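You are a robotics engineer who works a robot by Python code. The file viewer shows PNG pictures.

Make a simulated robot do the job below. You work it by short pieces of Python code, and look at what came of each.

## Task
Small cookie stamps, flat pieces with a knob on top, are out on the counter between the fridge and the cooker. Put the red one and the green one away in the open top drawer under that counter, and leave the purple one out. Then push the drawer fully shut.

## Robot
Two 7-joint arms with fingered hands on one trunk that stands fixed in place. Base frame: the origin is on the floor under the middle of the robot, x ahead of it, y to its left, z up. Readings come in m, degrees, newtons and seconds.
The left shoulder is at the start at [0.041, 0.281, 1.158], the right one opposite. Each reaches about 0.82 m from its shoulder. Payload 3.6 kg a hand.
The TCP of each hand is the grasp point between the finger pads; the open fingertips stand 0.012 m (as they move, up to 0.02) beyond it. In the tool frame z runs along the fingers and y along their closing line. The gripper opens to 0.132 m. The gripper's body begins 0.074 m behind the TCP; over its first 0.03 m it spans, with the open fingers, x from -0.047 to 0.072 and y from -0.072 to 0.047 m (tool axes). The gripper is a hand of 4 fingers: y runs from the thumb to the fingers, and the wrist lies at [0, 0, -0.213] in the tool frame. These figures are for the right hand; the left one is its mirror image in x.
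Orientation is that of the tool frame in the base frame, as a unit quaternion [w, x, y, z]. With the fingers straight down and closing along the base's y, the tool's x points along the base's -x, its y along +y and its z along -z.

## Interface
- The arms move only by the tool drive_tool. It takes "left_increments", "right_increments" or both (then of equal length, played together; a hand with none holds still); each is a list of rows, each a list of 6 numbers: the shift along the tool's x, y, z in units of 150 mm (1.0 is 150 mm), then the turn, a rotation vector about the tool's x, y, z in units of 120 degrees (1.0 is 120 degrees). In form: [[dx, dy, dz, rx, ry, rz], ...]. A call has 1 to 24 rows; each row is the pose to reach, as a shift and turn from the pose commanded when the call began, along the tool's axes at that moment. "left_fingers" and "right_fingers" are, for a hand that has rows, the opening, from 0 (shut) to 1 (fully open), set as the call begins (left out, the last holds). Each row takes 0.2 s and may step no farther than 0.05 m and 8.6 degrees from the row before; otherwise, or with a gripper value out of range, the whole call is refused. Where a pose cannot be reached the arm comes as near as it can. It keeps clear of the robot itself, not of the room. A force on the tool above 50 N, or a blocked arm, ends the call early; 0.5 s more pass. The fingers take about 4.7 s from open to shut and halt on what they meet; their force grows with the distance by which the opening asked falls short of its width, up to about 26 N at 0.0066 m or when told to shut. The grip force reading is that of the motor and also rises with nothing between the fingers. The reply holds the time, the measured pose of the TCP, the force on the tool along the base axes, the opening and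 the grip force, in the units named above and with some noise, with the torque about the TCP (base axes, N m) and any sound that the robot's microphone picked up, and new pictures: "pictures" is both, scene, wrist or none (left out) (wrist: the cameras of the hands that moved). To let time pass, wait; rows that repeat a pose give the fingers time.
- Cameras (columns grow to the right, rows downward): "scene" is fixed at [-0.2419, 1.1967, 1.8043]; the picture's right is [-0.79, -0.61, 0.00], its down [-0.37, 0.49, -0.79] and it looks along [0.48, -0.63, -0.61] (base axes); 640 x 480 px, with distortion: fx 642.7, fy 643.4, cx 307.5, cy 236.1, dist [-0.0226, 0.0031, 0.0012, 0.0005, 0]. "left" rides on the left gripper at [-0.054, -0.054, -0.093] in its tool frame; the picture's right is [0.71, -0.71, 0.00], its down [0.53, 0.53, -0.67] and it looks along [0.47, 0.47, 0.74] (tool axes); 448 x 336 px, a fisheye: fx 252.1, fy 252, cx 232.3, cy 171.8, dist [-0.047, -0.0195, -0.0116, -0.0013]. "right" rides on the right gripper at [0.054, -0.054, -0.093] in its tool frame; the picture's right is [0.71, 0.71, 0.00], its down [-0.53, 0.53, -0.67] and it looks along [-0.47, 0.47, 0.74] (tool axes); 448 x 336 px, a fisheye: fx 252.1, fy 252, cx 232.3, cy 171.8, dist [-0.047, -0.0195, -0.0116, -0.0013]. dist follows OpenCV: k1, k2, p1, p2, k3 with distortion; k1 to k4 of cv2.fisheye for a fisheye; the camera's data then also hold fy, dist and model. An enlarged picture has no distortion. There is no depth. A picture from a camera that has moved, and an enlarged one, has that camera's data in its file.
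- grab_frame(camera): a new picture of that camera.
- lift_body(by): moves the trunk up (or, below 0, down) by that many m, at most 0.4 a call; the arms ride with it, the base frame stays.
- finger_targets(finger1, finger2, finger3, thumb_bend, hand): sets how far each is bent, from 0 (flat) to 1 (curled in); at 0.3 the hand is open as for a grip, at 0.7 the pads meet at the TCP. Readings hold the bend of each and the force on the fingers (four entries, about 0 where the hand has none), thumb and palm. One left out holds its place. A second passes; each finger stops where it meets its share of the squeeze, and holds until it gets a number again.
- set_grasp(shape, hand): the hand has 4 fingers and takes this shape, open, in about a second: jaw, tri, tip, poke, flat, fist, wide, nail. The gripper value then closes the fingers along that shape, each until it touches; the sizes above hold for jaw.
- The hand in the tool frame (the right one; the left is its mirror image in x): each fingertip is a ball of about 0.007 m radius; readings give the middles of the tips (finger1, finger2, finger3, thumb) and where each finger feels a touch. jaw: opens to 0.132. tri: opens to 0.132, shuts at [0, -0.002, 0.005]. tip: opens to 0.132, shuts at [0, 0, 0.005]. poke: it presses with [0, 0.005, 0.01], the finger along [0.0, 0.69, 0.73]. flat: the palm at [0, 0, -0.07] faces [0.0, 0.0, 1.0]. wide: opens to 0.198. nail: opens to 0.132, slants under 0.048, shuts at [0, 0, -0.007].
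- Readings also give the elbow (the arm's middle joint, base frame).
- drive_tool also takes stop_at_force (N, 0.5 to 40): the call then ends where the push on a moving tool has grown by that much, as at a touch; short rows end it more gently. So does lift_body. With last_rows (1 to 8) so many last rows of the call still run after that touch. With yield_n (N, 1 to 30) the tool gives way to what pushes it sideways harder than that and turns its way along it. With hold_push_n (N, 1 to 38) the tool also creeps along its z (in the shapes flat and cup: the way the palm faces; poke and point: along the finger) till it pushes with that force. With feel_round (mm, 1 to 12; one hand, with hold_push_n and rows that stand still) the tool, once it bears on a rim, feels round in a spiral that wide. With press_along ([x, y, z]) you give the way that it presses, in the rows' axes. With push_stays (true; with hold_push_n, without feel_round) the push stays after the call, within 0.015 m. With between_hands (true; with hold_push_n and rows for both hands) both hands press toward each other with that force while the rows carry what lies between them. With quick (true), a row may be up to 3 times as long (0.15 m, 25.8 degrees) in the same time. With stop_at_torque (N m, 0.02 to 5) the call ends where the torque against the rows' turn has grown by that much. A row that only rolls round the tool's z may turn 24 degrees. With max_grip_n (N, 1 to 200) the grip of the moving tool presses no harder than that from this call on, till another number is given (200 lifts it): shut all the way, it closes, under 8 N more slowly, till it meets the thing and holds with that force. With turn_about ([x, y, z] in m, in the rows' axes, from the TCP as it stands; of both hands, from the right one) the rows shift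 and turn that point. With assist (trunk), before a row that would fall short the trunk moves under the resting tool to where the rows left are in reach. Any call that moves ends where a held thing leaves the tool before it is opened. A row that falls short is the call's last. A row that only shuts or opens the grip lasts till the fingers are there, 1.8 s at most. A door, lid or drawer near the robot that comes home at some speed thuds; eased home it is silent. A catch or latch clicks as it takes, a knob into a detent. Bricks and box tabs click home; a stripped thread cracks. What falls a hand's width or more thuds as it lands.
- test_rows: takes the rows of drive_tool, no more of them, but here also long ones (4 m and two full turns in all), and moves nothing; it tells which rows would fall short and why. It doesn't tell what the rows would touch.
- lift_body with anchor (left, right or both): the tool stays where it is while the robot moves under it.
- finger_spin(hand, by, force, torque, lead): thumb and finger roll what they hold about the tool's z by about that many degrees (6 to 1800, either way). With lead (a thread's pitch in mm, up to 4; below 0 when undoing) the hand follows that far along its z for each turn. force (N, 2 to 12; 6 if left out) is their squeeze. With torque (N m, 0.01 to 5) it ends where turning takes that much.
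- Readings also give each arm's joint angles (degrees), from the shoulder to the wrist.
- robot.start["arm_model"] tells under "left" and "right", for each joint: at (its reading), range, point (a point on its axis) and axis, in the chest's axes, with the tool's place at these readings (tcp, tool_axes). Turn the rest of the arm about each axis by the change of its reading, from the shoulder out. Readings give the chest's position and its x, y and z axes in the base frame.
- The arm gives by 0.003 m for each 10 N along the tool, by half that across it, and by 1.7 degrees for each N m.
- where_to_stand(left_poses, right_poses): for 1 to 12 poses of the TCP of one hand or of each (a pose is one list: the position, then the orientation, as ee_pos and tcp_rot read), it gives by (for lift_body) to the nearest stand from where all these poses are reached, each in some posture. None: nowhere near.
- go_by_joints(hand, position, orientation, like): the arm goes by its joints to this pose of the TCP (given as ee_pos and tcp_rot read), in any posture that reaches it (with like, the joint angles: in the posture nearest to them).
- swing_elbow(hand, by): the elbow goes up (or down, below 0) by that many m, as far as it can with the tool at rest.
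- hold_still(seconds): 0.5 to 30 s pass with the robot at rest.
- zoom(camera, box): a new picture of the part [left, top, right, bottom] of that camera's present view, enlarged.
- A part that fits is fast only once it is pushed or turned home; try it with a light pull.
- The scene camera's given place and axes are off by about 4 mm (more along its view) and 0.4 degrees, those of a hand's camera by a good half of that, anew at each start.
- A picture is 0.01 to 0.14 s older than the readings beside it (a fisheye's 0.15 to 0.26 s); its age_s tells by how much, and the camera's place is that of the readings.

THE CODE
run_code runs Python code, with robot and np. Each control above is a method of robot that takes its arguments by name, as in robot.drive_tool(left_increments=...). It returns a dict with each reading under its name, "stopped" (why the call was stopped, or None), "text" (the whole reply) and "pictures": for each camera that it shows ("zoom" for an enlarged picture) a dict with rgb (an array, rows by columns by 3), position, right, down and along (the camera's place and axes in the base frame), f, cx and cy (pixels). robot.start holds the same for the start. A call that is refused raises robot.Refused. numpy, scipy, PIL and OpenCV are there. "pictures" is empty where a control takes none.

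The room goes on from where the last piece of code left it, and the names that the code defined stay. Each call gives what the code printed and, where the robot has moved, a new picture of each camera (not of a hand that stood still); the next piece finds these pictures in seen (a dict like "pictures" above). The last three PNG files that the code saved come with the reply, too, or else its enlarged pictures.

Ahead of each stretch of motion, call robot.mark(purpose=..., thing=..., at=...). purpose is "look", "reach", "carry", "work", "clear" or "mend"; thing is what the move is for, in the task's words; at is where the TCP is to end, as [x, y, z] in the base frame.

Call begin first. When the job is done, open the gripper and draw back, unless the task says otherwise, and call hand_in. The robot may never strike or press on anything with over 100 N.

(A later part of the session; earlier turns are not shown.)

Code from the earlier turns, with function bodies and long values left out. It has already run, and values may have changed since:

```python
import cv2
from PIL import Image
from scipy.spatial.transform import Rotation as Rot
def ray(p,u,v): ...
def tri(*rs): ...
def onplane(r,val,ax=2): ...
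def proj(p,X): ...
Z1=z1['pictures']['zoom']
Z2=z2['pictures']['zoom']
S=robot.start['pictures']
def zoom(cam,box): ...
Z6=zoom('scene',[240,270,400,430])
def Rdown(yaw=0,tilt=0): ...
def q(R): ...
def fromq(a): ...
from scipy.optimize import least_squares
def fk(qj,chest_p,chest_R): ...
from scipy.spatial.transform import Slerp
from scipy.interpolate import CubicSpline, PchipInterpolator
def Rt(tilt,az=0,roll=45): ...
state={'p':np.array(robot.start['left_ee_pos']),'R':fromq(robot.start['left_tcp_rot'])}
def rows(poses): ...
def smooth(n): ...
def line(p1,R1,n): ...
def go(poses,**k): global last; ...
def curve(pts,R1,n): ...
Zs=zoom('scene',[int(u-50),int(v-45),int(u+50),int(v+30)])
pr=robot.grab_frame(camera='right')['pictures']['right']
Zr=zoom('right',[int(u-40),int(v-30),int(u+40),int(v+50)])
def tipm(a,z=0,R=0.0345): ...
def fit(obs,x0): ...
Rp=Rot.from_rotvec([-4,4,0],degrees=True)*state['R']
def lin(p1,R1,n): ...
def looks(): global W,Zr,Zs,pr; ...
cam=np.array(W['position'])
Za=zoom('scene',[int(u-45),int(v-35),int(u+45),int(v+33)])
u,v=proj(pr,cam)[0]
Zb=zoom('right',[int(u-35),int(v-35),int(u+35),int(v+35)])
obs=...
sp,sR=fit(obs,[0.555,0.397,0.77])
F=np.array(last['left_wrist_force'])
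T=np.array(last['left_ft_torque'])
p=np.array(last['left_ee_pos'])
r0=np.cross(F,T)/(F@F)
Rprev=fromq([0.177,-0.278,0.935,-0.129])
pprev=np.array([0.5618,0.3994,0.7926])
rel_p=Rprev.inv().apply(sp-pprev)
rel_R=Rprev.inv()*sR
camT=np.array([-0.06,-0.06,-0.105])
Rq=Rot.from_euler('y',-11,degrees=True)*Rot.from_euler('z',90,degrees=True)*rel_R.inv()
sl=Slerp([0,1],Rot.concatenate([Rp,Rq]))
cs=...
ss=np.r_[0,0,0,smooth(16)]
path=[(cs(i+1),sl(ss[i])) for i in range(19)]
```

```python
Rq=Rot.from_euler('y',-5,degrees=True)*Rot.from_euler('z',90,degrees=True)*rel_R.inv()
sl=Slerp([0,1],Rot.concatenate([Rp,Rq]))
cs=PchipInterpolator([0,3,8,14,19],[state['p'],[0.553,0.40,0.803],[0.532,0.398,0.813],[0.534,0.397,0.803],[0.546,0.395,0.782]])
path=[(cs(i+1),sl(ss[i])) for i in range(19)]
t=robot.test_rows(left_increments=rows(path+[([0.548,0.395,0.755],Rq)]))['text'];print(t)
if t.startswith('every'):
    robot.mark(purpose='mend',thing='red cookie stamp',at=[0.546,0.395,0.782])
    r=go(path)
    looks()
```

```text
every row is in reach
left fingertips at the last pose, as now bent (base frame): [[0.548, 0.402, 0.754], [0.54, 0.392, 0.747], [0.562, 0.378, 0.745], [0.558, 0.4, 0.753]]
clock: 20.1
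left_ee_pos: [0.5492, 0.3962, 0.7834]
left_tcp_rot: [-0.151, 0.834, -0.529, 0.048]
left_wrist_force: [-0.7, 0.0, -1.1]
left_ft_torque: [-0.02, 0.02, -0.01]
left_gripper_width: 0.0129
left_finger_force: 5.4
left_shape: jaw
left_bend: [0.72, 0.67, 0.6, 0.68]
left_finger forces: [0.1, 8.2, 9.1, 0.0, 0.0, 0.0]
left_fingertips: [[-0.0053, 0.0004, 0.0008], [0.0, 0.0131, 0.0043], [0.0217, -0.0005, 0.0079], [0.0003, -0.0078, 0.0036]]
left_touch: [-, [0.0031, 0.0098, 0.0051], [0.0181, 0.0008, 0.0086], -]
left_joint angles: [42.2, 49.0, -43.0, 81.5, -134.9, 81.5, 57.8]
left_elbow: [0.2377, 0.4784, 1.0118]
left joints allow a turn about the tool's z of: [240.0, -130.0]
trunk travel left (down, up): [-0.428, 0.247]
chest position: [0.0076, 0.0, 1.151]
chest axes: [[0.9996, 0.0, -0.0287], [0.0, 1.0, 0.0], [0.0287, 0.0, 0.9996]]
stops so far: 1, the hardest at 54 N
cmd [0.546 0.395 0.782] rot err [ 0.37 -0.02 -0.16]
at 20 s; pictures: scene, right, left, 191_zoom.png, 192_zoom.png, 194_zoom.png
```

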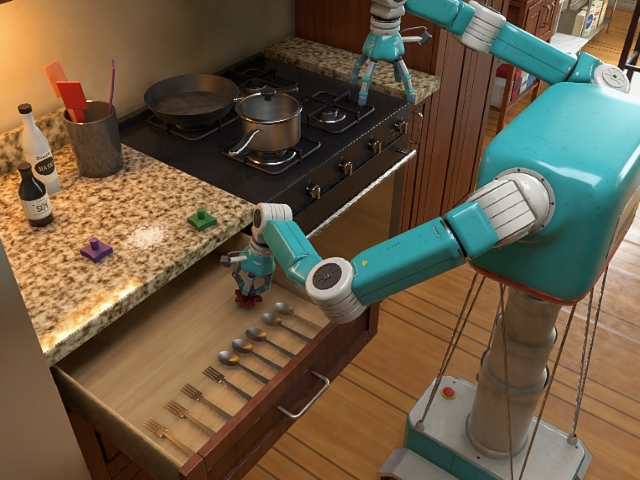

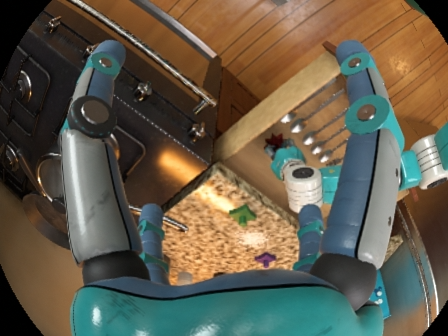

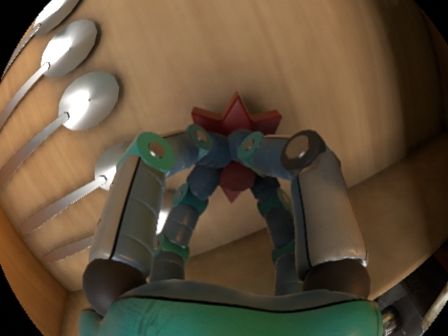

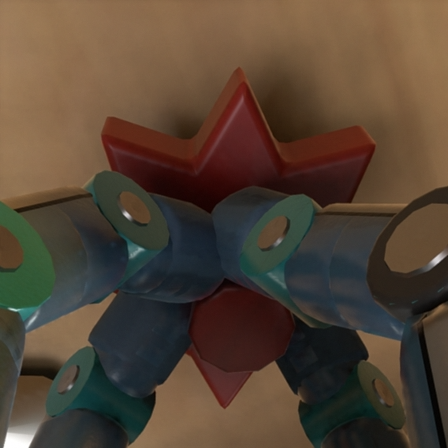

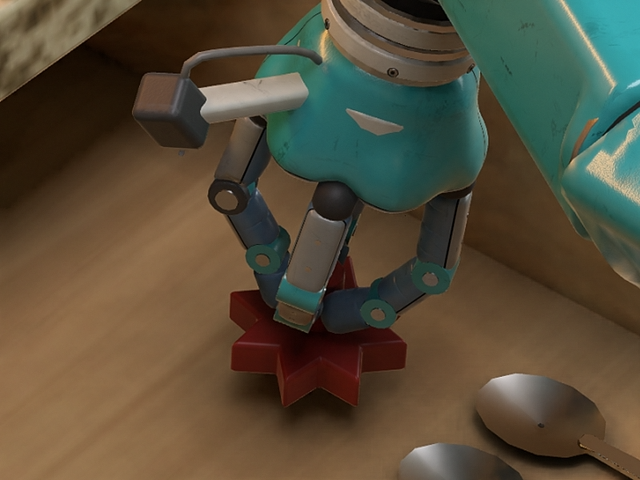

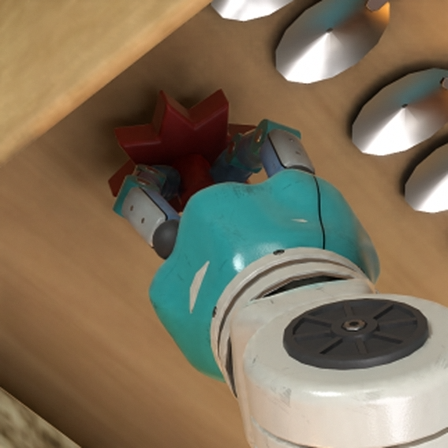

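```python
robot.mark(purpose='carry',thing='red cookie stamp',at=[0.547,0.395,0.763])
r=go(lin([0.546,0.395,0.755],Rq,9),stop_at_force=3.5)
looks()
```

```text
clock: 22.7
left_ee_pos: [0.5475, 0.3957, 0.7588]
left_tcp_rot: [-0.152, 0.833, -0.53, 0.047]
left_wrist_force: [-0.2, -0.1, 0.6]
left_ft_torque: [0.03, 0.01, -0.02]
left_gripper_width: 0.0129
left_finger_force: 6.4
left_shape: jaw
left_bend: [0.72, 0.67, 0.59, 0.67]
left_finger forces: [0.1, 9.4, 9.9, 0.0, 3.8, 0.1]
left_fingertips: [[-0.0053, 0.0004, 0.0008], [0.0005, 0.0122, 0.0043], [0.0239, 0.0003, 0.0086], [0.0003, -0.0078, 0.0036]]
left_touch: [-, [0.0035, 0.0107, 0.0086], [0.0187, 0.0006, 0.008], [0.0001, -0.0039, 0.0022]]
left_joint angles: [41.2, 47.3, -44.1, 78.7, -136.3, 78.6, 57.4]
left_elbow: [0.2368, 0.4713, 1.0035]
left joints allow a turn about the tool's z of: [250.0, -130.0]
trunk travel left (down, up): [-0.428, 0.247]
chest position: [0.0071, 0.0, 1.151]
chest axes: [[0.9996, 0.0, -0.0282], [0.0, 1.0, 0.0], [0.0282, 0.0, 0.9996]]
stops so far: 1, the hardest at 54 N
stopped in row 9 (left hand): the force on the tool changed by as much as was asked; the commanded pose now lies on the row's line, as far along as the tool got
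cmd [0.546 0.395 0.755] rot err [ 0.42 -0.15  0.02]
at 23 s; pictures: scene, left, 197_zoom.png, 198_zoom.png, 200_zoom.png
```

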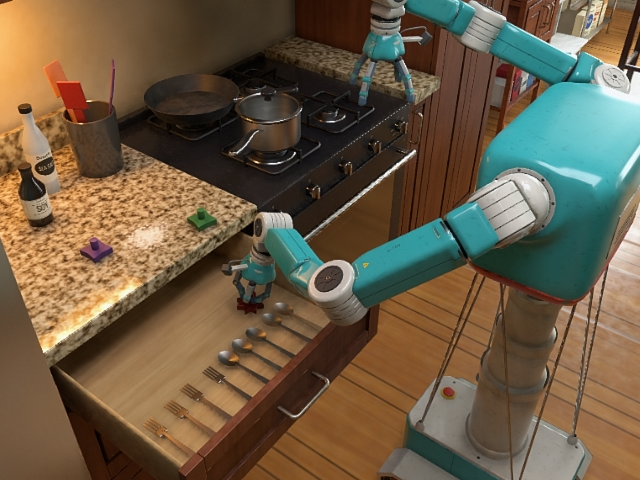

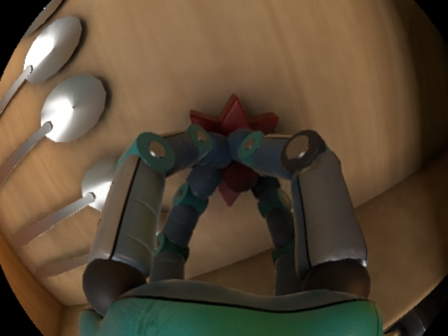

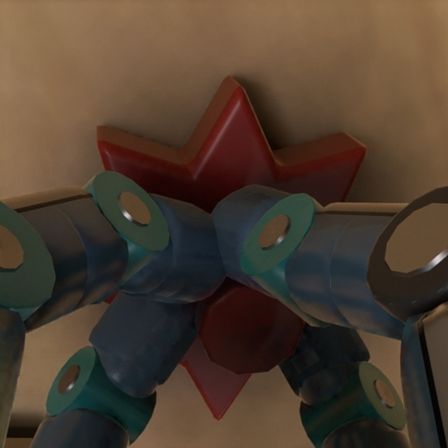

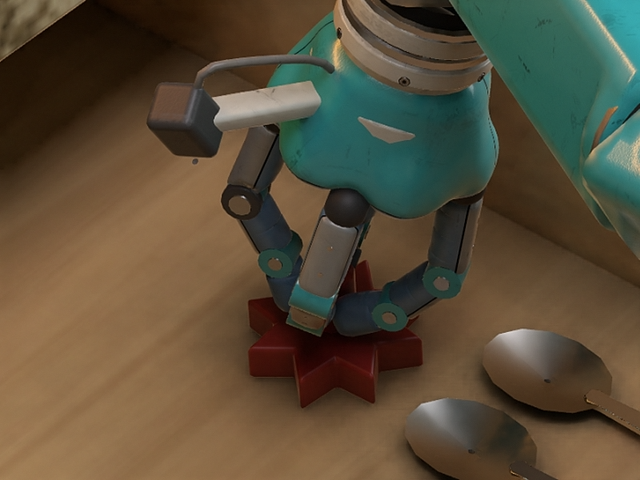

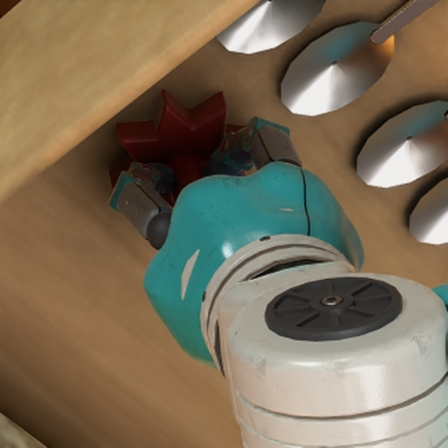

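```python
robot.mark(purpose='clear',thing='red cookie stamp',at=state['p'].tolist())
r=go([(state['p'],state['R'])]*2,left_fingers=0.33)
if r['left_gripper_width']>0.035 and max(r['left_finger forces'])<1.0:
    Rg=Rt(20,5,135);zg=Rg.apply([0,0,1])
    green=np.array([0.684,0.391,0.949])
    pg=np.array([green[0],green[1],0.939])-0.005*zg
    pre=pg-0.04*zg
    path=curve([[0.541,0.391,0.787],[0.513,0.39,0.825],[0.503,0.39,0.88],[0.515,0.39,0.945],[0.58,0.39,0.985],pre],Rg,22)
    t=robot.test_rows(left_increments=rows(path+[(pg,Rg)]))['text'];print(t)
    robot.mark(purpose='reach',thing='green cookie stamp',at=pg.tolist())
    r=go(path)
    pw=robot.grab_frame(camera='left')['pictures']['left']
    u,v=proj(pw,green)[0];print(u,v)
    W1=zoom('left',[int(u-60),int(v-60),int(u+60),int(v+60)])
    Zs=zoom('scene',[200,265,300,340])
```

```text
clock: 24.2
left_ee_pos: [0.5466, 0.397, 0.759]
left_tcp_rot: [-0.152, 0.833, -0.53, 0.048]
left_wrist_force: [0.1, 0.0, 0.4]
left_mean force: [-0.16, -0.07, 0.32]
left_ft_torque: [0.03, 0.01, -0.02]
left_gripper_width: 0.0434
left_finger_force: 0.1
left_shape: jaw
left_bend: [0.57, 0.57, 0.57, 0.57]
left_finger forces: [0.1, 0.1, 0.1, 0.1, 0.0, 0.0]
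left_fingertips: [[-0.0274, 0.0001, 0.0054], [0.0005, 0.0279, 0.0043], [0.0289, 0.0003, 0.0053], [0.0001, -0.0269, 0.0047]]
left_joint angles: [41.1, 47.4, -44.1, 78.7, -136.3, 78.4, 57.4]
left_elbow: [0.2368, 0.4713, 1.0035]
left joints allow a turn about the tool's z of: [250.0, -130.0]
trunk travel left (down, up): [-0.428, 0.247]
chest position: [0.0074, 0.0001, 1.1511]
chest axes: [[0.9996, 0.0, -0.0284], [0.0, 1.0, -0.0001], [0.0284, 0.0001, 0.9996]]
stops so far: 1, the hardest at 54 N
cmd [0.5475 0.3957 0.7588] rot err [ 0.06  0.1  -0.02]
every row is in reach
left fingertips at the last pose, as now bent (base frame): [[0.664, 0.41, 0.931], [0.668, 0.37, 0.931], [0.705, 0.373, 0.945], [0.701, 0.413, 0.945]]
clock: 29.0
left_ee_pos: [0.669, 0.3886, 0.9795]
left_tcp_rot: [-0.073, 0.925, -0.338, 0.155]
left_wrist_force: [-0.1, -0.1, -0.1]
left_ft_torque: [-0.03, 0.01, -0.02]
left_gripper_width: 0.0434
left_finger_force: 0.1
left_shape: jaw
left_bend: [0.57, 0.57, 0.57, 0.57]
left_finger forces: [0.0, 0.0, 0.0, 0.0, 0.0, 0.0]
left_fingertips: [[-0.0274, 0.0001, 0.0054], [0.0005, 0.0279, 0.0043], [0.0289, 0.0003, 0.0053], [0.0001, -0.0269, 0.0047]]
left_joint angles: [68.3, 44.4, -33.7, 54.1, -124.2, 87.3, 63.0]
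left_elbow: [0.3182, 0.4276, 1.1167]
left joints allow a turn about the tool's z of: [240.0, -120.0]
trunk travel left (down, up): [-0.428, 0.247]
chest position: [0.0075, 0.0, 1.1511]
chest axes: [[0.9996, 0.0, -0.0285], [0.0, 1.0, 0.0], [0.0285, 0.0, 0.9996]]
stops so far: 1, the hardest at 54 N
cmd [0.6687 0.3897 0.9813] rot err [-0.15 -0.22  0.15]
240.9221876501016 123.40500626526389
at 29 s; pictures: scene, left, 206_zoom.png, 207_zoom.png
```

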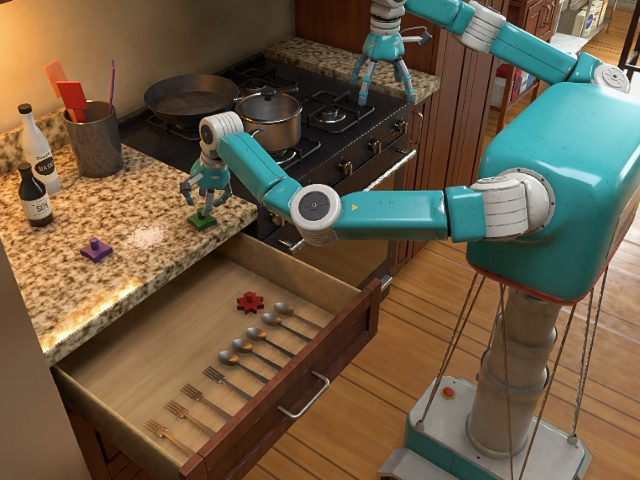

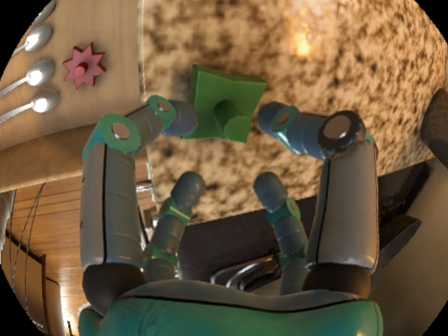

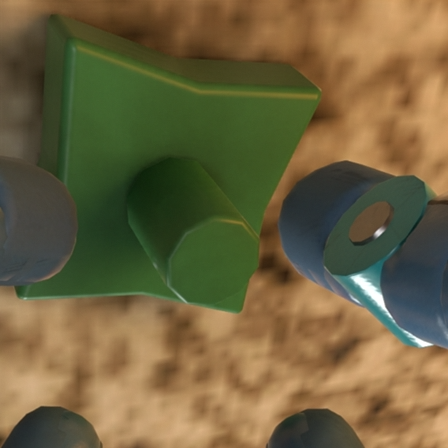

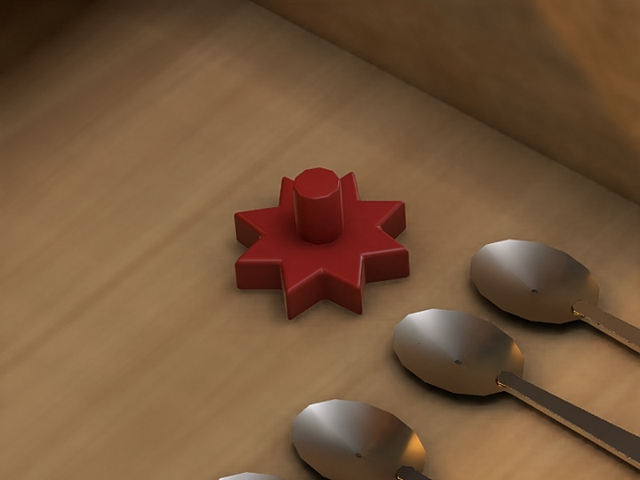

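```python
print(tri(ray(W1,213,261),ray(Z1,245,276)),tri(ray(W1,213,261),ray(Z2,259,296)),tri(ray(W1,213,261),ray(Z1,245,276),ray(Z2,259,296)))
print(onplane(ray(W1,213,261),0.949),onplane(ray(W1,167,195),0.924))
print('red now',tri(ray(Zs,317,181),ray(pw,80,70)))
```

```text
(array([0.6803, 0.3934, 0.9549]), [0.0018, 0.0018]) (array([0.6827, 0.3879, 0.9497]), [0.0005, 0.0005]) (array([0.6841, 0.3891, 0.9494]), [0.0021, 0.0024, 0.0006])
[0.6825 0.3877 0.949 ] [0.6824 0.3878 0.924 ]
red now (array([0.5504, 0.3898, 0.7645]), [0.0001, 0.0001])
at 29 s; pictures: none, as the robot has not moved
```

```python
pg=np.array([0.6828,0.3888,0.939])-0.005*zg
robot.mark(purpose='reach',thing='green cookie stamp',at=pg.tolist())
r=go(line(pg,Rg,6),stop_at_force=5)
if abs(r['left_ee_pos'][2]-pg[2])<0.004:
    r=go([(state['p'],state['R'])]*2,left_fingers=0.0,max_grip_n=8)
looks()
```

```text
clock: 31.2
left_ee_pos: [0.6818, 0.3899, 0.9443]
left_tcp_rot: [-0.073, 0.926, -0.337, 0.155]
left_wrist_force: [-0.8, -0.4, 3.7]
left_ft_torque: [0.01, 0.08, 0.06]
left_gripper_width: 0.044
left_finger_force: 0.0
left_shape: jaw
left_bend: [0.57, 0.58, 0.57, 0.57]
left_finger forces: [3.6, 1.0, 0.0, 0.0, 0.0, 0.0]
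left_fingertips: [[-0.0274, 0.0001, 0.0054], [0.0005, 0.0279, 0.0043], [0.0289, 0.0003, 0.0053], [0.0001, -0.0269, 0.0047]]
left_touch: [[-0.0268, 0.0044, 0.0124], [-0.0045, 0.0268, 0.0111], -, -]
left_joint angles: [68.3, 41.0, -35.2, 46.7, -125.2, 81.8, 60.2]
left_elbow: [0.3238, 0.4104, 1.1052]
left joints allow a turn about the tool's z of: [230.0, -120.0]
trunk travel left (down, up): [-0.428, 0.247]
chest position: [0.0073, -0.0005, 1.1508]
chest axes: [[0.9996, 0.0, -0.0279], [0.0, 1.0, 0.0001], [0.0279, -0.0001, 0.9996]]
stops so far: 1, the hardest at 54 N
cmd [0.6811 0.3887 0.9437] rot err [-0.14 -0.25  0.01]
clock: 33.6
left_ee_pos: [0.6807, 0.3899, 0.9406]
left_tcp_rot: [-0.072, 0.925, -0.338, 0.157]
left_wrist_force: [-0.4, -0.3, 0.9]
left_mean force: [-0.43, 0.19, 1.71]
left_ft_torque: [0.04, 0.04, -0.01]
left_gripper_width: 0.0157
left_finger_force: 5.6
left_shape: jaw
left_bend: [0.71, 0.69, 0.6, 0.65]
left_finger forces: [4.3, 5.3, 5.3, 0.1, 4.3, 0.0]
left_fingertips: [[-0.0043, 0.0002, 0.0047], [0.0002, 0.01, 0.0035], [0.0229, 0.0001, 0.0048], [-0.0002, -0.0121, 0.0041]]
left_touch: [[-0.0006, 0.0011, 0.0048], [0.0022, 0.0062, 0.0072], [0.0197, -0.0009, 0.0044], [0.0029, -0.0078, 0.0042]]
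left_joint angles: [68.0, 41.0, -35.2, 46.9, -125.2, 81.6, 60.3]
left_elbow: [0.3247, 0.4105, 1.1032]
left joints allow a turn about the tool's z of: [230.0, -120.0]
trunk travel left (down, up): [-0.428, 0.247]
chest position: [0.0069, -0.0005, 1.1512]
chest axes: [[0.9996, 0.0, -0.0285], [0.0, 1.0, 0.0], [0.0285, 0.0, 0.9996]]
stops so far: 1, the hardest at 54 N
cmd [0.6811 0.3887 0.9437] rot err [-0.18  0.03  0.12]
at 34 s; pictures: scene, left, 211_zoom.png, 212_zoom.png, 214_zoom.png
```

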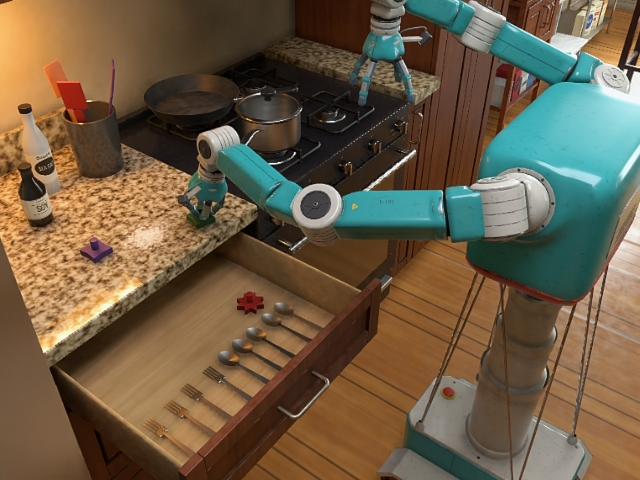

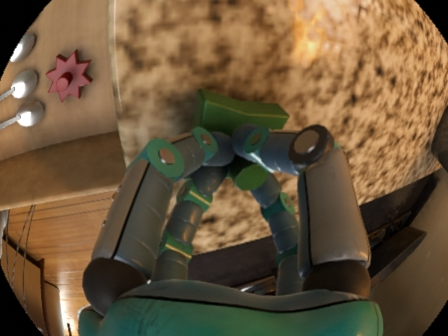

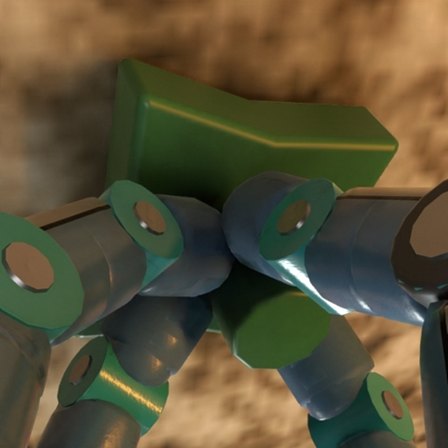

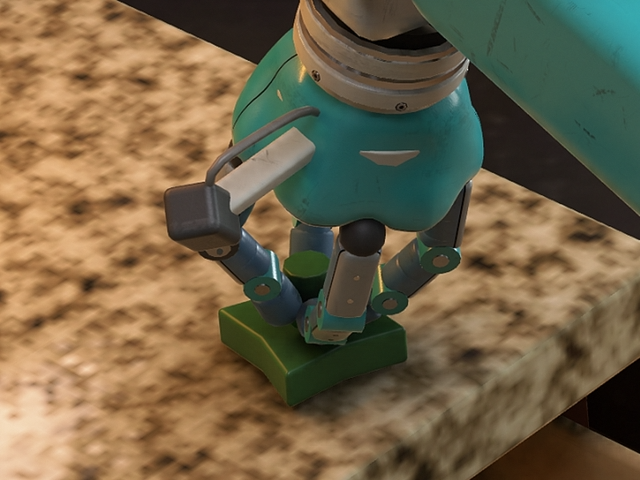

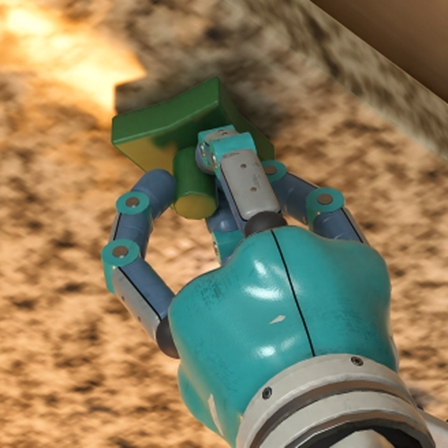

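```python
path=curve([[0.672,0.39,0.968],[0.60,0.415,0.985],[0.528,0.455,0.955],[0.513,0.475,0.89],[0.524,0.485,0.825],[0.546,0.487,0.778]],Rg,22)
t=robot.test_rows(left_increments=rows(path+[([0.547,0.487,0.75],Rg)]))['text'];print(t)
if t.startswith('every'):
    robot.mark(purpose='carry',thing='green cookie stamp',at=[0.547,0.487,0.758])
    r=go(path)
    looks()
```

```text
every row is in reach
left fingertips at the last pose, as now bent (base frame): [[0.545, 0.491, 0.743], [0.543, 0.48, 0.742], [0.566, 0.472, 0.749], [0.556, 0.496, 0.748]]
clock: 38.3
left_ee_pos: [0.5465, 0.4865, 0.776]
left_tcp_rot: [-0.072, 0.925, -0.338, 0.157]
left_wrist_force: [0.8, 0.8, -0.2]
left_ft_torque: [0.04, -0.02, 0.01]
left_gripper_width: 0.0152
left_finger_force: 8.2
left_shape: jaw
left_bend: [0.72, 0.69, 0.59, 0.66]
left_finger forces: [0.0, 0.0, 8.1, 0.0, 7.9, 0.2]
left_fingertips: [[-0.0032, -0.0005, 0.0037], [-0.0001, 0.0089, 0.0041], [0.0249, -0.0001, 0.0057], [-0.0001, -0.0089, 0.0028]]
left_touch: [-, -, [0.0205, -0.0013, 0.005], [0.0021, -0.0069, 0.0034]]
left_joint angles: [31.0, 54.0, -26.5, 75.0, -125.6, 68.7, 62.4]
left_elbow: [0.1882, 0.5134, 1.0024]
left joints allow a turn about the tool's z of: [240.0, -130.0]
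trunk travel left (down, up): [-0.428, 0.247]
chest position: [0.0066, -0.0004, 1.1513]
chest axes: [[0.9996, 0.0, -0.0282], [0.0, 1.0, -0.0001], [0.0282, 0.0001, 0.9996]]
stops so far: 1, the hardest at 54 N
cmd [0.546 0.487 0.778] rot err [-0.18  0.03  0.12]
at 38 s; pictures: scene, left, 218_zoom.png, 219_zoom.png, 221_zoom.png
```

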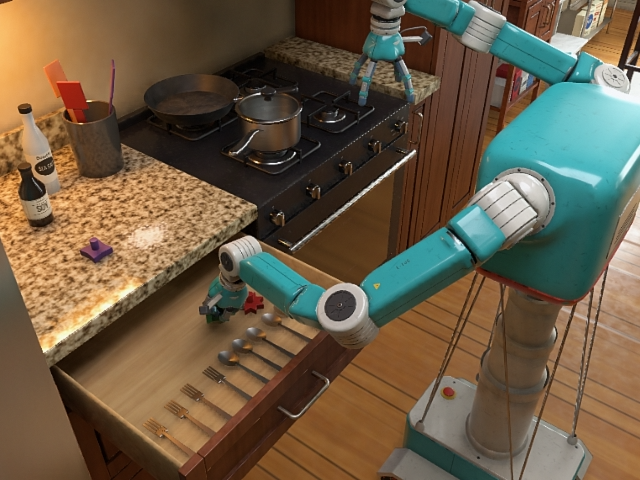

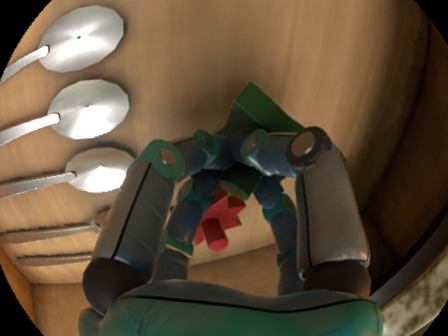

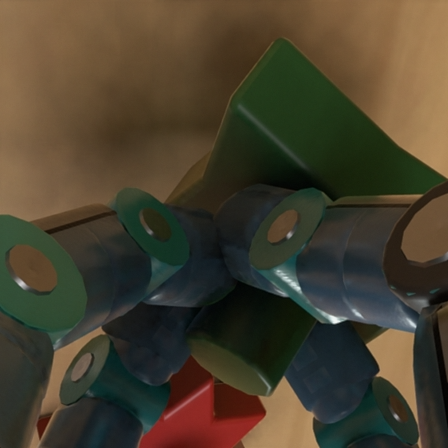

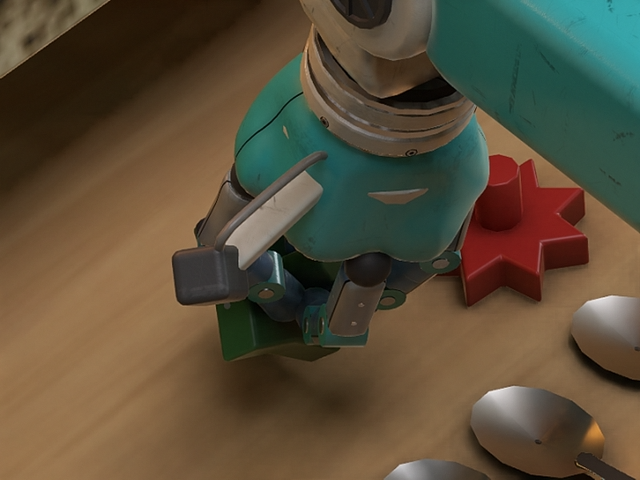

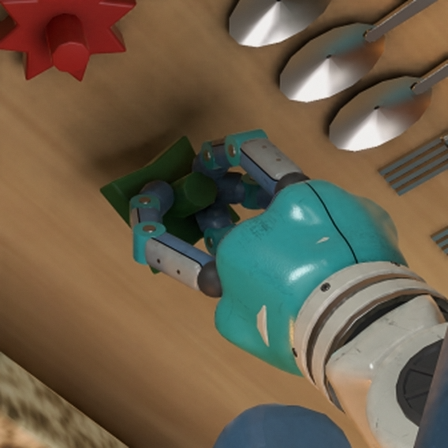

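```python
obs=[(W,(234,96),tipm(45)),(W,(282,38),tipm(45,-0.015)),(W,(230,365),[0,0,0.025]),(Zr,(200,193),[0,0,0.025]),
(Zs,(226,361),tipm(45,-0.015)),(Zr,(101,190),tipm(315,-0.015)),(Zr,(186,137),tipm(225,-0.015))]
sp,sR=fit(obs,[0.56,0.487,0.765])
C=sp+sR.apply([tipm(45+90*k,z) for z in (0,-0.015) for k in range(4)])
print(C.round(3),sR.apply([0,0,1]))
u,v=proj(pr,sp)[0]
Zr2=zoom('right',[int(u-20),int(v-20),int(u+20),int(v+20)])
ims=[]
for nm,cam in (('a',W),('b',Zs),('c',Zr2)):
    im=np.ascontiguousarray(cam['rgb']).copy();im=np.clip(im.astype(float)*1.7,0,255).astype(np.uint8)
    P=proj(cam,C).astype(int)
    for i in range(4):
        cv2.line(im,tuple(map(int,P[i])),tuple(map(int,P[(i+1)%4])),(255,255,0),1);cv2.line(im,tuple(map(int,P[i])),tuple(map(int,P[i+4])),(255,0,255),1)
    Image.fromarray(im).save(nm+'.png')
```

```text
pos [0.5498 0.4803 0.7662] rot [-9.7 -6.4 27.6] scene off [0.0055 0.0025 0.0027] rms 0.00511
[[0.56  0.513 0.763]
 [0.517 0.49  0.76 ]
 [0.539 0.448 0.769]
 [0.582 0.47  0.772]
 [0.563 0.511 0.749]
 [0.52  0.488 0.745]
 [0.542 0.446 0.754]
 [0.584 0.468 0.758]] [-0.14692608  0.13538058  0.97983918]
at 38 s; pictures: a.png, b.png, c.png
```

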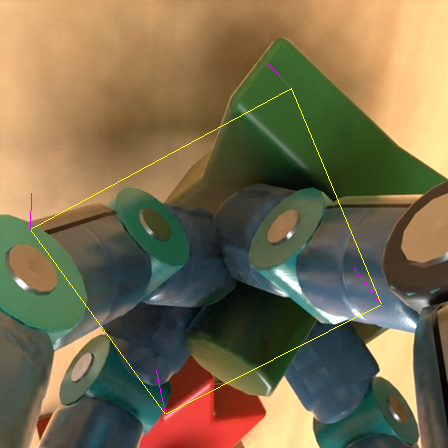

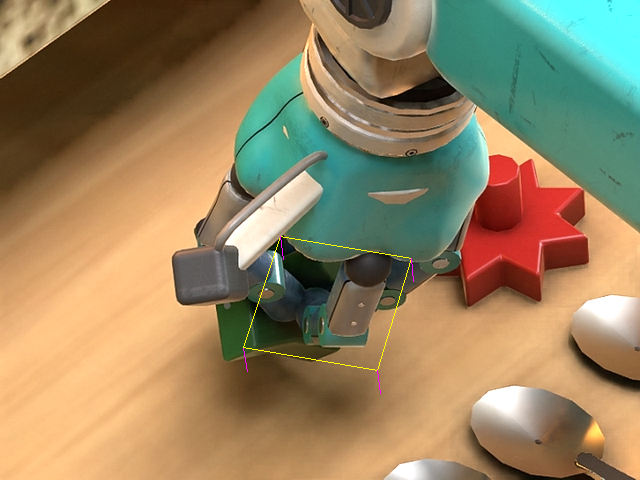

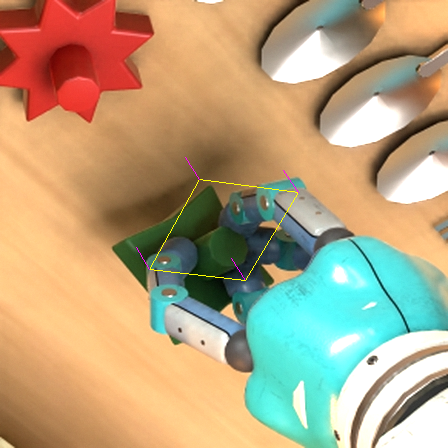

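```python
print(tri(ray(W,282,38),ray(Zs,226,361)),tri(ray(W,230,365),ray(Zr,200,193)))
import itertools
best=[]
def fit2(obs,x0,r0):
    def res(x):
        R=Rot.from_rotvec(x[3:6]);out=[]
        for cam,uv,m in obs:
            o,d=ray(cam,*uv);X=x[:3]+R.apply(m)
            if cam['position'][2]>1.7: X=X+np.array([0.002,0,0.001])
            out+=list(np.cross(X-o,d))
        return np.array(out)
    s=least_squares(res,np.r_[x0,r0]);return np.sqrt(np.mean(s.fun**2)),s.x
for a,za,b,zb in itertools.product((225,315,45),(0,-0.015),(225,315,135),(0,-0.015)):
    if a==b: continue
    obs=[(W,(234,96),tipm(135)),(W,(282,38),tipm(135,-0.015)),(W,(230,365),[0,0,0.025]),(Zr2,(232,251),[0,0,0.025]),
    (Zs,(226,361),tipm(135,-0.015)),(Zr2,(112,247),tipm(a,za)),(Zr2,(210,186),tipm(b,zb))]
    e,x=fit2(obs,[0.565,0.487,0.765],[0,-0.6,0]);best.append((e,(a,za,b,zb),x))
best.sort(key=lambda t:t[0])
for e,k,x in best[:4]: print(round(e,4),k,x[:3].round(3),np.degrees(x[3:]).round(1))
x=best[0][2];sp=x[:3];sR=Rot.from_rotvec(x[3:])
C=sp+sR.apply([tipm(45+90*k,z) for z in (0,-0.015) for k in range(4)])
print(C.round(3),sR.apply([0,0,1]))
for nm,cam in (('a',W),('b',Zs),('c',Zr2)):
    im=np.clip(cam['rgb'].astype(float)*1.7,0,255).astype(np.uint8).copy()
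    P=proj(cam,C).astype(int)
    for i in range(4):
        cv2.line(im,tuple(map(int,P[i])),tuple(map(int,P[(i+1)%4])),(255,255,0),1);cv2.line(im,tuple(map(int,P[i])),tuple(map(int,P[i+4])),(255,0,255),1)
    Image.fromarray(im).save(nm+'.png')
```

```text
(array([0.5553, 0.5245, 0.7691]), [0.0012, 0.0012]) (array([0.5468, 0.4745, 0.7847]), [0.0015, 0.0015])
0.0005 (315, -0.015, 225, 0) [0.564 0.484 0.77 ] [ 30.8 -44.4 -16.1]
0.0009 (315, -0.015, 225, -0.015) [0.563 0.485 0.77 ] [ 33.1 -39.3 -18. ]
0.0014 (315, 0, 225, 0) [0.566 0.485 0.77 ] [ 33.8 -43.9 -13.7]
0.0019 (315, 0, 225, -0.015) [0.565 0.485 0.769] [ 34.6 -38.1 -15.8]
[[0.582 0.494 0.798]
 [0.549 0.515 0.769]
 [0.546 0.474 0.742]
 [0.58  0.453 0.771]
 [0.593 0.499 0.789]
 [0.559 0.52  0.76 ]
 [0.557 0.48  0.733]
 [0.591 0.459 0.762]] [-0.72554423 -0.35423468  0.59000285]
at 38 s; pictures: a.png, b.png, c.png
```

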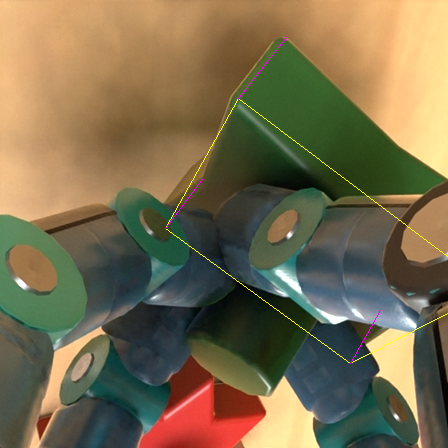

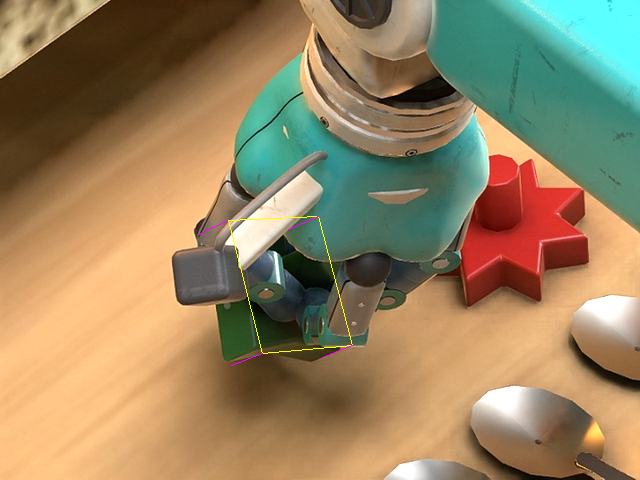

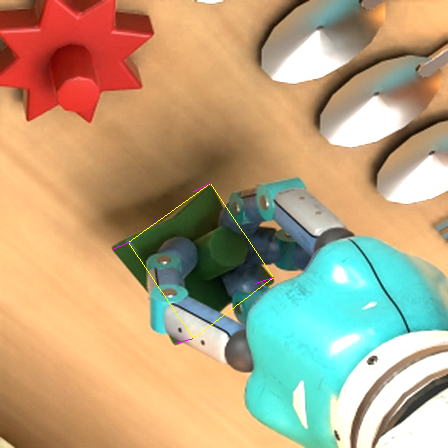

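```python
robot.mark(purpose='carry',thing='green cookie stamp',at=[0.568,0.50,0.752])
r=go(lin([0.541,0.487,0.76],Rg,6),stop_at_force=2.5)
if r['stopped'] and r['left_gripper_width']>0.008:
    d=np.array([0.9,0.44,0]);d/=np.linalg.norm(d);L=0.043;a0=np.radians(3)
    p0=state['p'].copy();R0=state['R']
    path=[(p0+d*L*(np.sin(a)-np.sin(a0))+np.array([0,0,L*(np.cos(a)-np.cos(a0))]),R0) for a in a0+np.radians(45)*smooth(9)]
    r=go(path,hold_push_n=2.5,press_along=R0.inv().apply([0,0,-1]).tolist())
    state['p']=np.array(r['left_ee_pos'])
looks()
```

```text
clock: 40.0
left_ee_pos: [0.5426, 0.4868, 0.7647]
left_tcp_rot: [-0.073, 0.925, -0.338, 0.156]
left_wrist_force: [-0.3, 0.8, -0.2]
left_ft_torque: [0.01, 0.0, -0.03]
left_gripper_width: 0.0152
left_finger_force: 7.7
left_shape: jaw
left_bend: [0.73, 0.69, 0.59, 0.66]
left_finger forces: [0.0, 0.0, 8.1, 0.0, 8.1, 0.1]
left_fingertips: [[-0.0032, -0.0005, 0.0037], [-0.0001, 0.0089, 0.0041], [0.0249, -0.0001, 0.0057], [-0.0001, -0.0089, 0.0028]]
left_touch: [-, -, [0.021, -0.0008, 0.0052], [0.002, -0.0062, 0.0046]]
left_joint angles: [30.2, 53.5, -26.9, 74.3, -126.0, 67.3, 62.1]
left_elbow: [0.1838, 0.5114, 1.0015]
left joints allow a turn about the tool's z of: [240.0, -130.0]
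trunk travel left (down, up): [-0.429, 0.247]
chest position: [0.0065, -0.0005, 1.1513]
chest axes: [[0.9996, 0.0, -0.0282], [0.0, 1.0, 0.0], [0.0282, 0.0, 0.9996]]
stops so far: 1, the hardest at 54 N
stopped in row 6 (left hand): the force on the tool changed by as much as was asked; the commanded pose now lies on the row's line, as far along as the tool got
cmd [0.541 0.487 0.76 ] rot err [-0.11 -0.11  0.15]
clock: 42.2
left_ee_pos: [0.5685, 0.5, 0.7559]
left_tcp_rot: [-0.08, 0.924, -0.336, 0.165]
left_wrist_force: [-6.3, -2.5, 5.6]
left_ft_torque: [0.26, -0.69, 0.09]
left_gripper_width: 0.0147
left_finger_force: 8.4
left_shape: jaw
left_bend: [0.73, 0.7, 0.6, 0.66]
left_finger forces: [0.0, 0.0, 8.0, 0.0, 8.9, 0.1]
left_fingertips: [[-0.0015, 0.0007, 0.0024], [-0.0005, 0.0083, 0.0043], [0.0241, 0.0008, 0.006], [0.0003, -0.0097, 0.0034]]
left_touch: [-, -, [0.0199, -0.0011, 0.0052], [0.0023, -0.007, 0.0027]]
left_joint angles: [34.6, 50.3, -28.0, 63.9, -125.9, 63.5, 56.6]
left_elbow: [0.2082, 0.4952, 1.0003]
left joints allow a turn about the tool's z of: [230.0, -140.0]
trunk travel left (down, up): [-0.429, 0.247]
chest position: [0.0044, 0.0003, 1.1516]
chest axes: [[0.9996, 0.0, -0.027], [0.0, 1.0, 0.0004], [0.027, -0.0004, 0.9996]]
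stops so far: 1, the hardest at 54 N
cmd [0.5693 0.4998 0.7505] rot err [ 1.13  0.68 -0.12]
at 42 s; pictures: scene, left, 226_zoom.png, 227_zoom.png, 229_zoom.png
```

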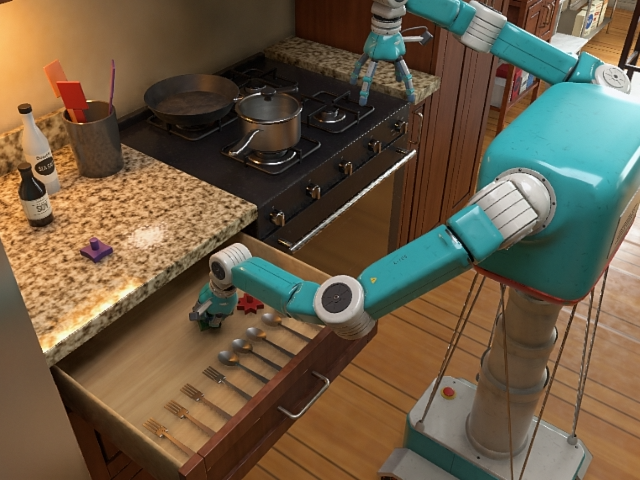

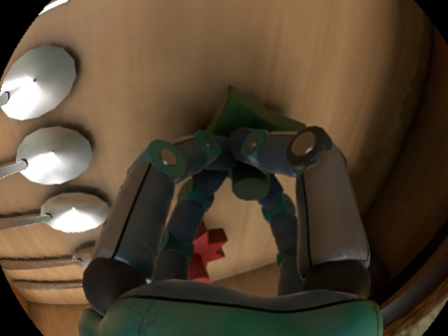

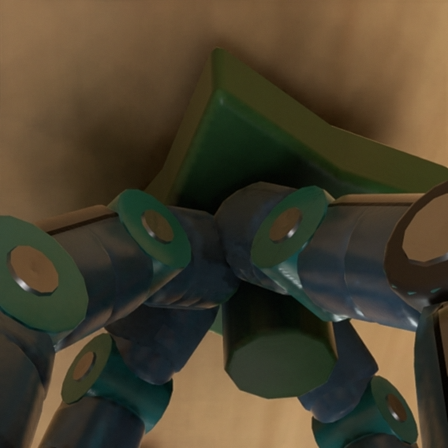

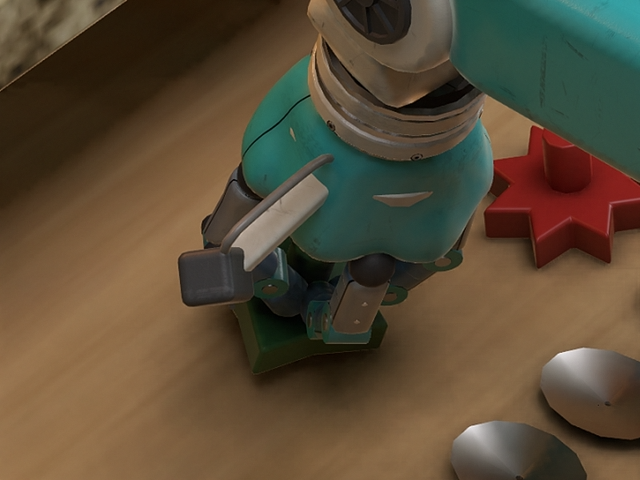

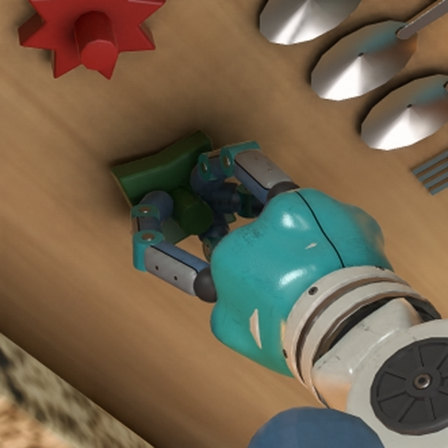

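```python
p0=state['p'].copy();R0=state['R']
offs=[(-0.001,0,0.001),(-0.002,0,0.002),(-0.003,0,0.003),(-0.003,0,0.003),(-0.004,0,0.004),(-0.005,0,0.006),(-0.007,0,0.011),(-0.012,0,0.02),(-0.019,0,0.031),(-0.026,0,0.04),(-0.03,0,0.045)]
robot.mark(purpose='clear',thing='green cookie stamp',at=(p0+offs[-1]).tolist())
r=go([(p0+np.array(o),R0) for o in offs],left_fingers=0.45)
for uv in [(460,122),(455,181),(463,218),(470,75),(300,308),(197,415)]:
    print(uv,onplane(ray(Z6,*uv),0.272,0))
looks()
```

```text
clock: 44.8
left_ee_pos: [0.5385, 0.498, 0.7912]
left_tcp_rot: [-0.072, 0.926, -0.337, 0.156]
left_wrist_force: [-3.7, -4.3, -11.0]
left_ft_torque: [-0.11, -0.21, 0.05]
left_gripper_width: 0.0585
left_finger_force: 0.0
left_shape: jaw
left_bend: [0.52, 0.52, 0.52, 0.53]
left_finger forces: [0.0, 0.0, 0.0, 0.0, 11.4, 0.1]
left_fingertips: [[-0.0366, 0.0, 0.0044], [-0.0001, 0.0365, 0.0047], [0.0373, 0.0006, 0.0053], [-0.0005, -0.0352, 0.0049]]
left_touch: [-, -, -, [0.0033, -0.0435, -0.0733]]
left_joint angles: [29.7, 57.0, -25.4, 77.7, -123.3, 69.6, 62.4]
left_elbow: [0.1758, 0.5222, 1.014]
left joints allow a turn about the tool's z of: [240.0, -140.0]
trunk travel left (down, up): [-0.429, 0.247]
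chest position: [0.0073, 0.0004, 1.1513]
chest axes: [[0.9996, 0.0, -0.029], [0.0, 1.0, -0.0004], [0.029, 0.0004, 0.9996]]
stops so far: 1, the hardest at 54 N
cmd [0.5385 0.5    0.8009] rot err [-0.1   0.01 -0.16]
(460, 122) [0.272  0.3133 0.8134]
(455, 181) [0.272  0.3139 0.7524]
(463, 218) [0.272  0.2973 0.698 ]
(470, 75) [0.272  0.3043 0.8535]
(300, 308) [0.272  0.5071 0.7892]
(197, 415) [0.272  0.6164 0.788 ]
at 45 s; pictures: scene, left, 232_zoom.png, 233_zoom.png, 235_zoom.png
```

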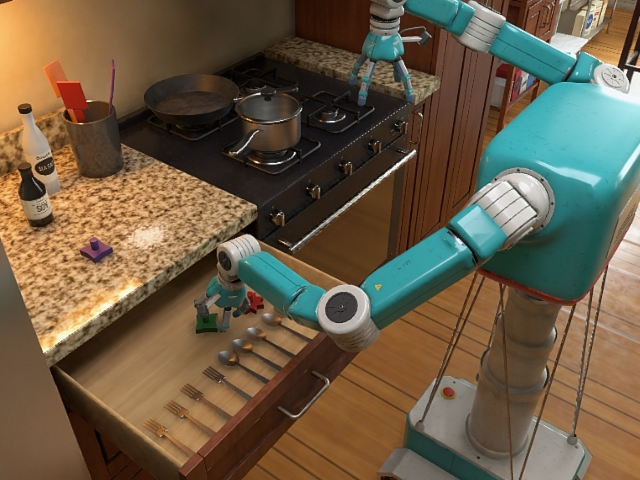

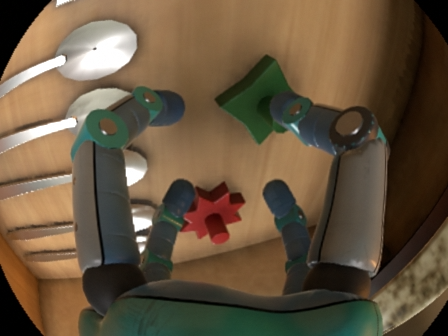

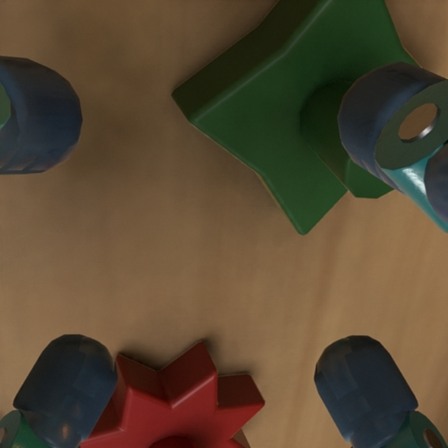

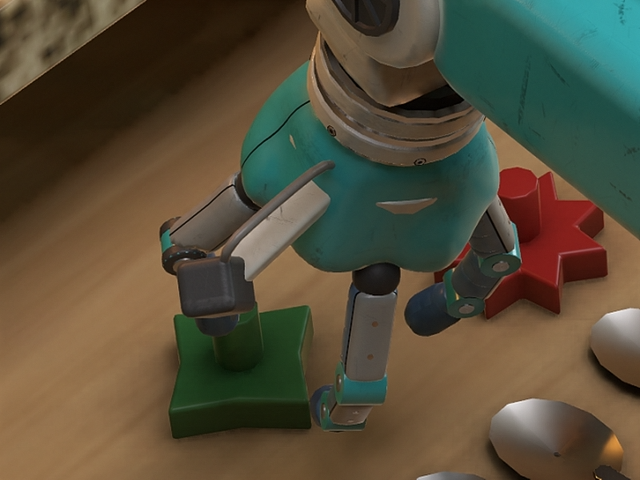

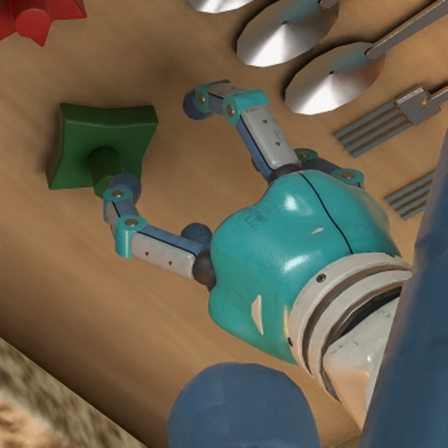

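```python
Rm=fromq(last['left_tcp_rot']);print('touch',np.array(last['left_ee_pos'])+Rm.apply([0.0033,-0.0435,-0.0733]))
Rpush=Rt(68,0,135)
path=curve([[0.505,0.487,0.796],[0.45,0.47,0.83],[0.37,0.455,0.905],[0.275,0.45,0.915],[0.222,0.445,0.865],[0.224,0.44,0.805],[0.248,0.44,0.785]],Rpush,24)
prev=state['p']
for p_,R_ in path:
    print(p_.round(3),round(np.linalg.norm(p_-prev),3),'cam',(p_+R_.apply(camT)).round(3),'wrist',(p_+R_.apply([0,0,-0.213])).round(3),'low knuckle',(p_+R_.apply([-0.065,0,-0.035])).round(3));prev=p_
print(robot.test_rows(left_increments=rows(path))['text'])
print(robot.test_rows(left_increments=rows(path[1::2]+[([x,0.44,0.785],Rpush) for x in np.linspace(0.3,0.67,8)]))['text'])
```

```text
touch [0.54232739 0.52697589 0.871336  ]
[0.536 0.499 0.8  ] 0.003 cam [0.493 0.58  0.899] wrist [0.463 0.493 1.   ] low knuckle [0.477 0.54  0.817]
[0.53  0.496 0.798] 0.007 cam [0.485 0.578 0.896] wrist [0.454 0.49  0.997] low knuckle [0.471 0.538 0.815]
[0.519 0.492 0.797] 0.011 cam [0.473 0.574 0.894] wrist [0.44  0.486 0.994] low knuckle [0.46  0.534 0.812]
[0.506 0.487 0.796] 0.014 cam [0.458 0.569 0.892] wrist [0.422 0.481 0.991] low knuckle [0.446 0.529 0.81 ]
[0.49  0.482 0.8  ] 0.017 cam [0.439 0.564 0.894] wrist [0.4   0.476 0.992] low knuckle [0.431 0.524 0.812]
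[0.473 0.476 0.811] 0.022 cam [0.419 0.558 0.904] wrist [0.375 0.47  1.   ] low knuckle [0.413 0.518 0.821]
[0.454 0.471 0.827] 0.025 cam [0.397 0.553 0.917] wrist [0.349 0.465 1.012] low knuckle [0.394 0.513 0.834]
[0.435 0.467 0.843] 0.026 cam [0.374 0.548 0.932] wrist [0.322 0.46  1.023] low knuckle [0.375 0.509 0.848]
[0.417 0.462 0.866] 0.029 cam [0.351 0.544 0.951] wrist [0.294 0.456 1.04 ] low knuckle [0.356 0.505 0.868]
[0.397 0.458 0.888] 0.03 cam [0.328 0.54  0.97 ] wrist [0.266 0.453 1.056] low knuckle [0.337 0.501 0.887]
[0.375 0.456 0.903] 0.027 cam [0.302 0.538 0.982] wrist [0.236 0.45  1.064] low knuckle [0.315 0.499 0.899]
[0.348 0.454 0.909] 0.028 cam [0.272 0.536 0.984] wrist [0.201 0.449 1.062] low knuckle [0.289 0.497 0.902]
[0.317 0.452 0.913] 0.031 cam [0.237 0.535 0.984] wrist [0.162 0.448 1.058] low knuckle [0.259 0.496 0.903]
[0.287 0.451 0.915] 0.03 cam [0.204 0.534 0.982] wrist [0.124 0.447 1.052] low knuckle [0.23  0.495 0.902]
[0.262 0.449 0.912] 0.026 cam [0.176 0.532 0.975] wrist [0.092 0.446 1.041] low knuckle [0.205 0.493 0.896]
[0.237 0.447 0.893] 0.031 cam [0.148 0.531 0.952] wrist [0.061 0.444 1.014] low knuckle [0.181 0.492 0.875]
[0.223 0.445 0.87 ] 0.027 cam [0.132 0.529 0.925] wrist [0.042 0.443 0.983] low knuckle [0.168 0.49  0.849]
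[0.222 0.443 0.848] 0.022 cam [0.13  0.527 0.9  ] wrist [0.037 0.441 0.953] low knuckle [0.168 0.488 0.825]
[0.223 0.441 0.826] 0.023 cam [0.129 0.525 0.874] wrist [0.034 0.44  0.924] low knuckle [0.17  0.487 0.801]
[0.224 0.44  0.808] 0.018 cam [0.129 0.524 0.853] wrist [0.032 0.439 0.9  ] low knuckle [0.172 0.486 0.782]
[0.229 0.44  0.797] 0.012 cam [0.132 0.525 0.84 ] wrist [0.034 0.439 0.884] low knuckle [0.178 0.486 0.769]
[0.238 0.44  0.79 ] 0.012 cam [0.141 0.525 0.831] wrist [0.042 0.44  0.873] low knuckle [0.188 0.486 0.761]
[0.246 0.44  0.786] 0.008 cam [0.148 0.525 0.826] wrist [0.048 0.44  0.867] low knuckle [0.196 0.486 0.757]
[0.248 0.44  0.785] 0.003 cam [0.151 0.525 0.824] wrist [0.051 0.44  0.865] low knuckle [0.198 0.486 0.755]
left hand would fall short: row 14, 15, 16, 17 (row 14: joint 4, 5 at its end (1 is at the shoulder); short by 0.017 m and 2.0 degrees; another posture of the arm reaches the last pose; with assist the robot looks for a place from which the rows are in reach)
left fingertips at the last pose, as now bent (base frame): [[0.245, 0.464, 0.755], [0.245, 0.413, 0.755], [0.264, 0.413, 0.803], [0.264, 0.464, 0.802]]
left hand would fall short: row 7, 8 (row 7: joint 4, 5 at its end (1 is at the shoulder); short by 0.015 m and 1.0 degrees; another posture of the arm reaches the last pose; with assist the robot looks for a place from which the rows are in reach)
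left fingertips at the last pose, as now bent (base frame): [[0.667, 0.466, 0.757], [0.667, 0.415, 0.757], [0.686, 0.414, 0.805], [0.686, 0.466, 0.804]]
at 45 s; pictures: scene
```

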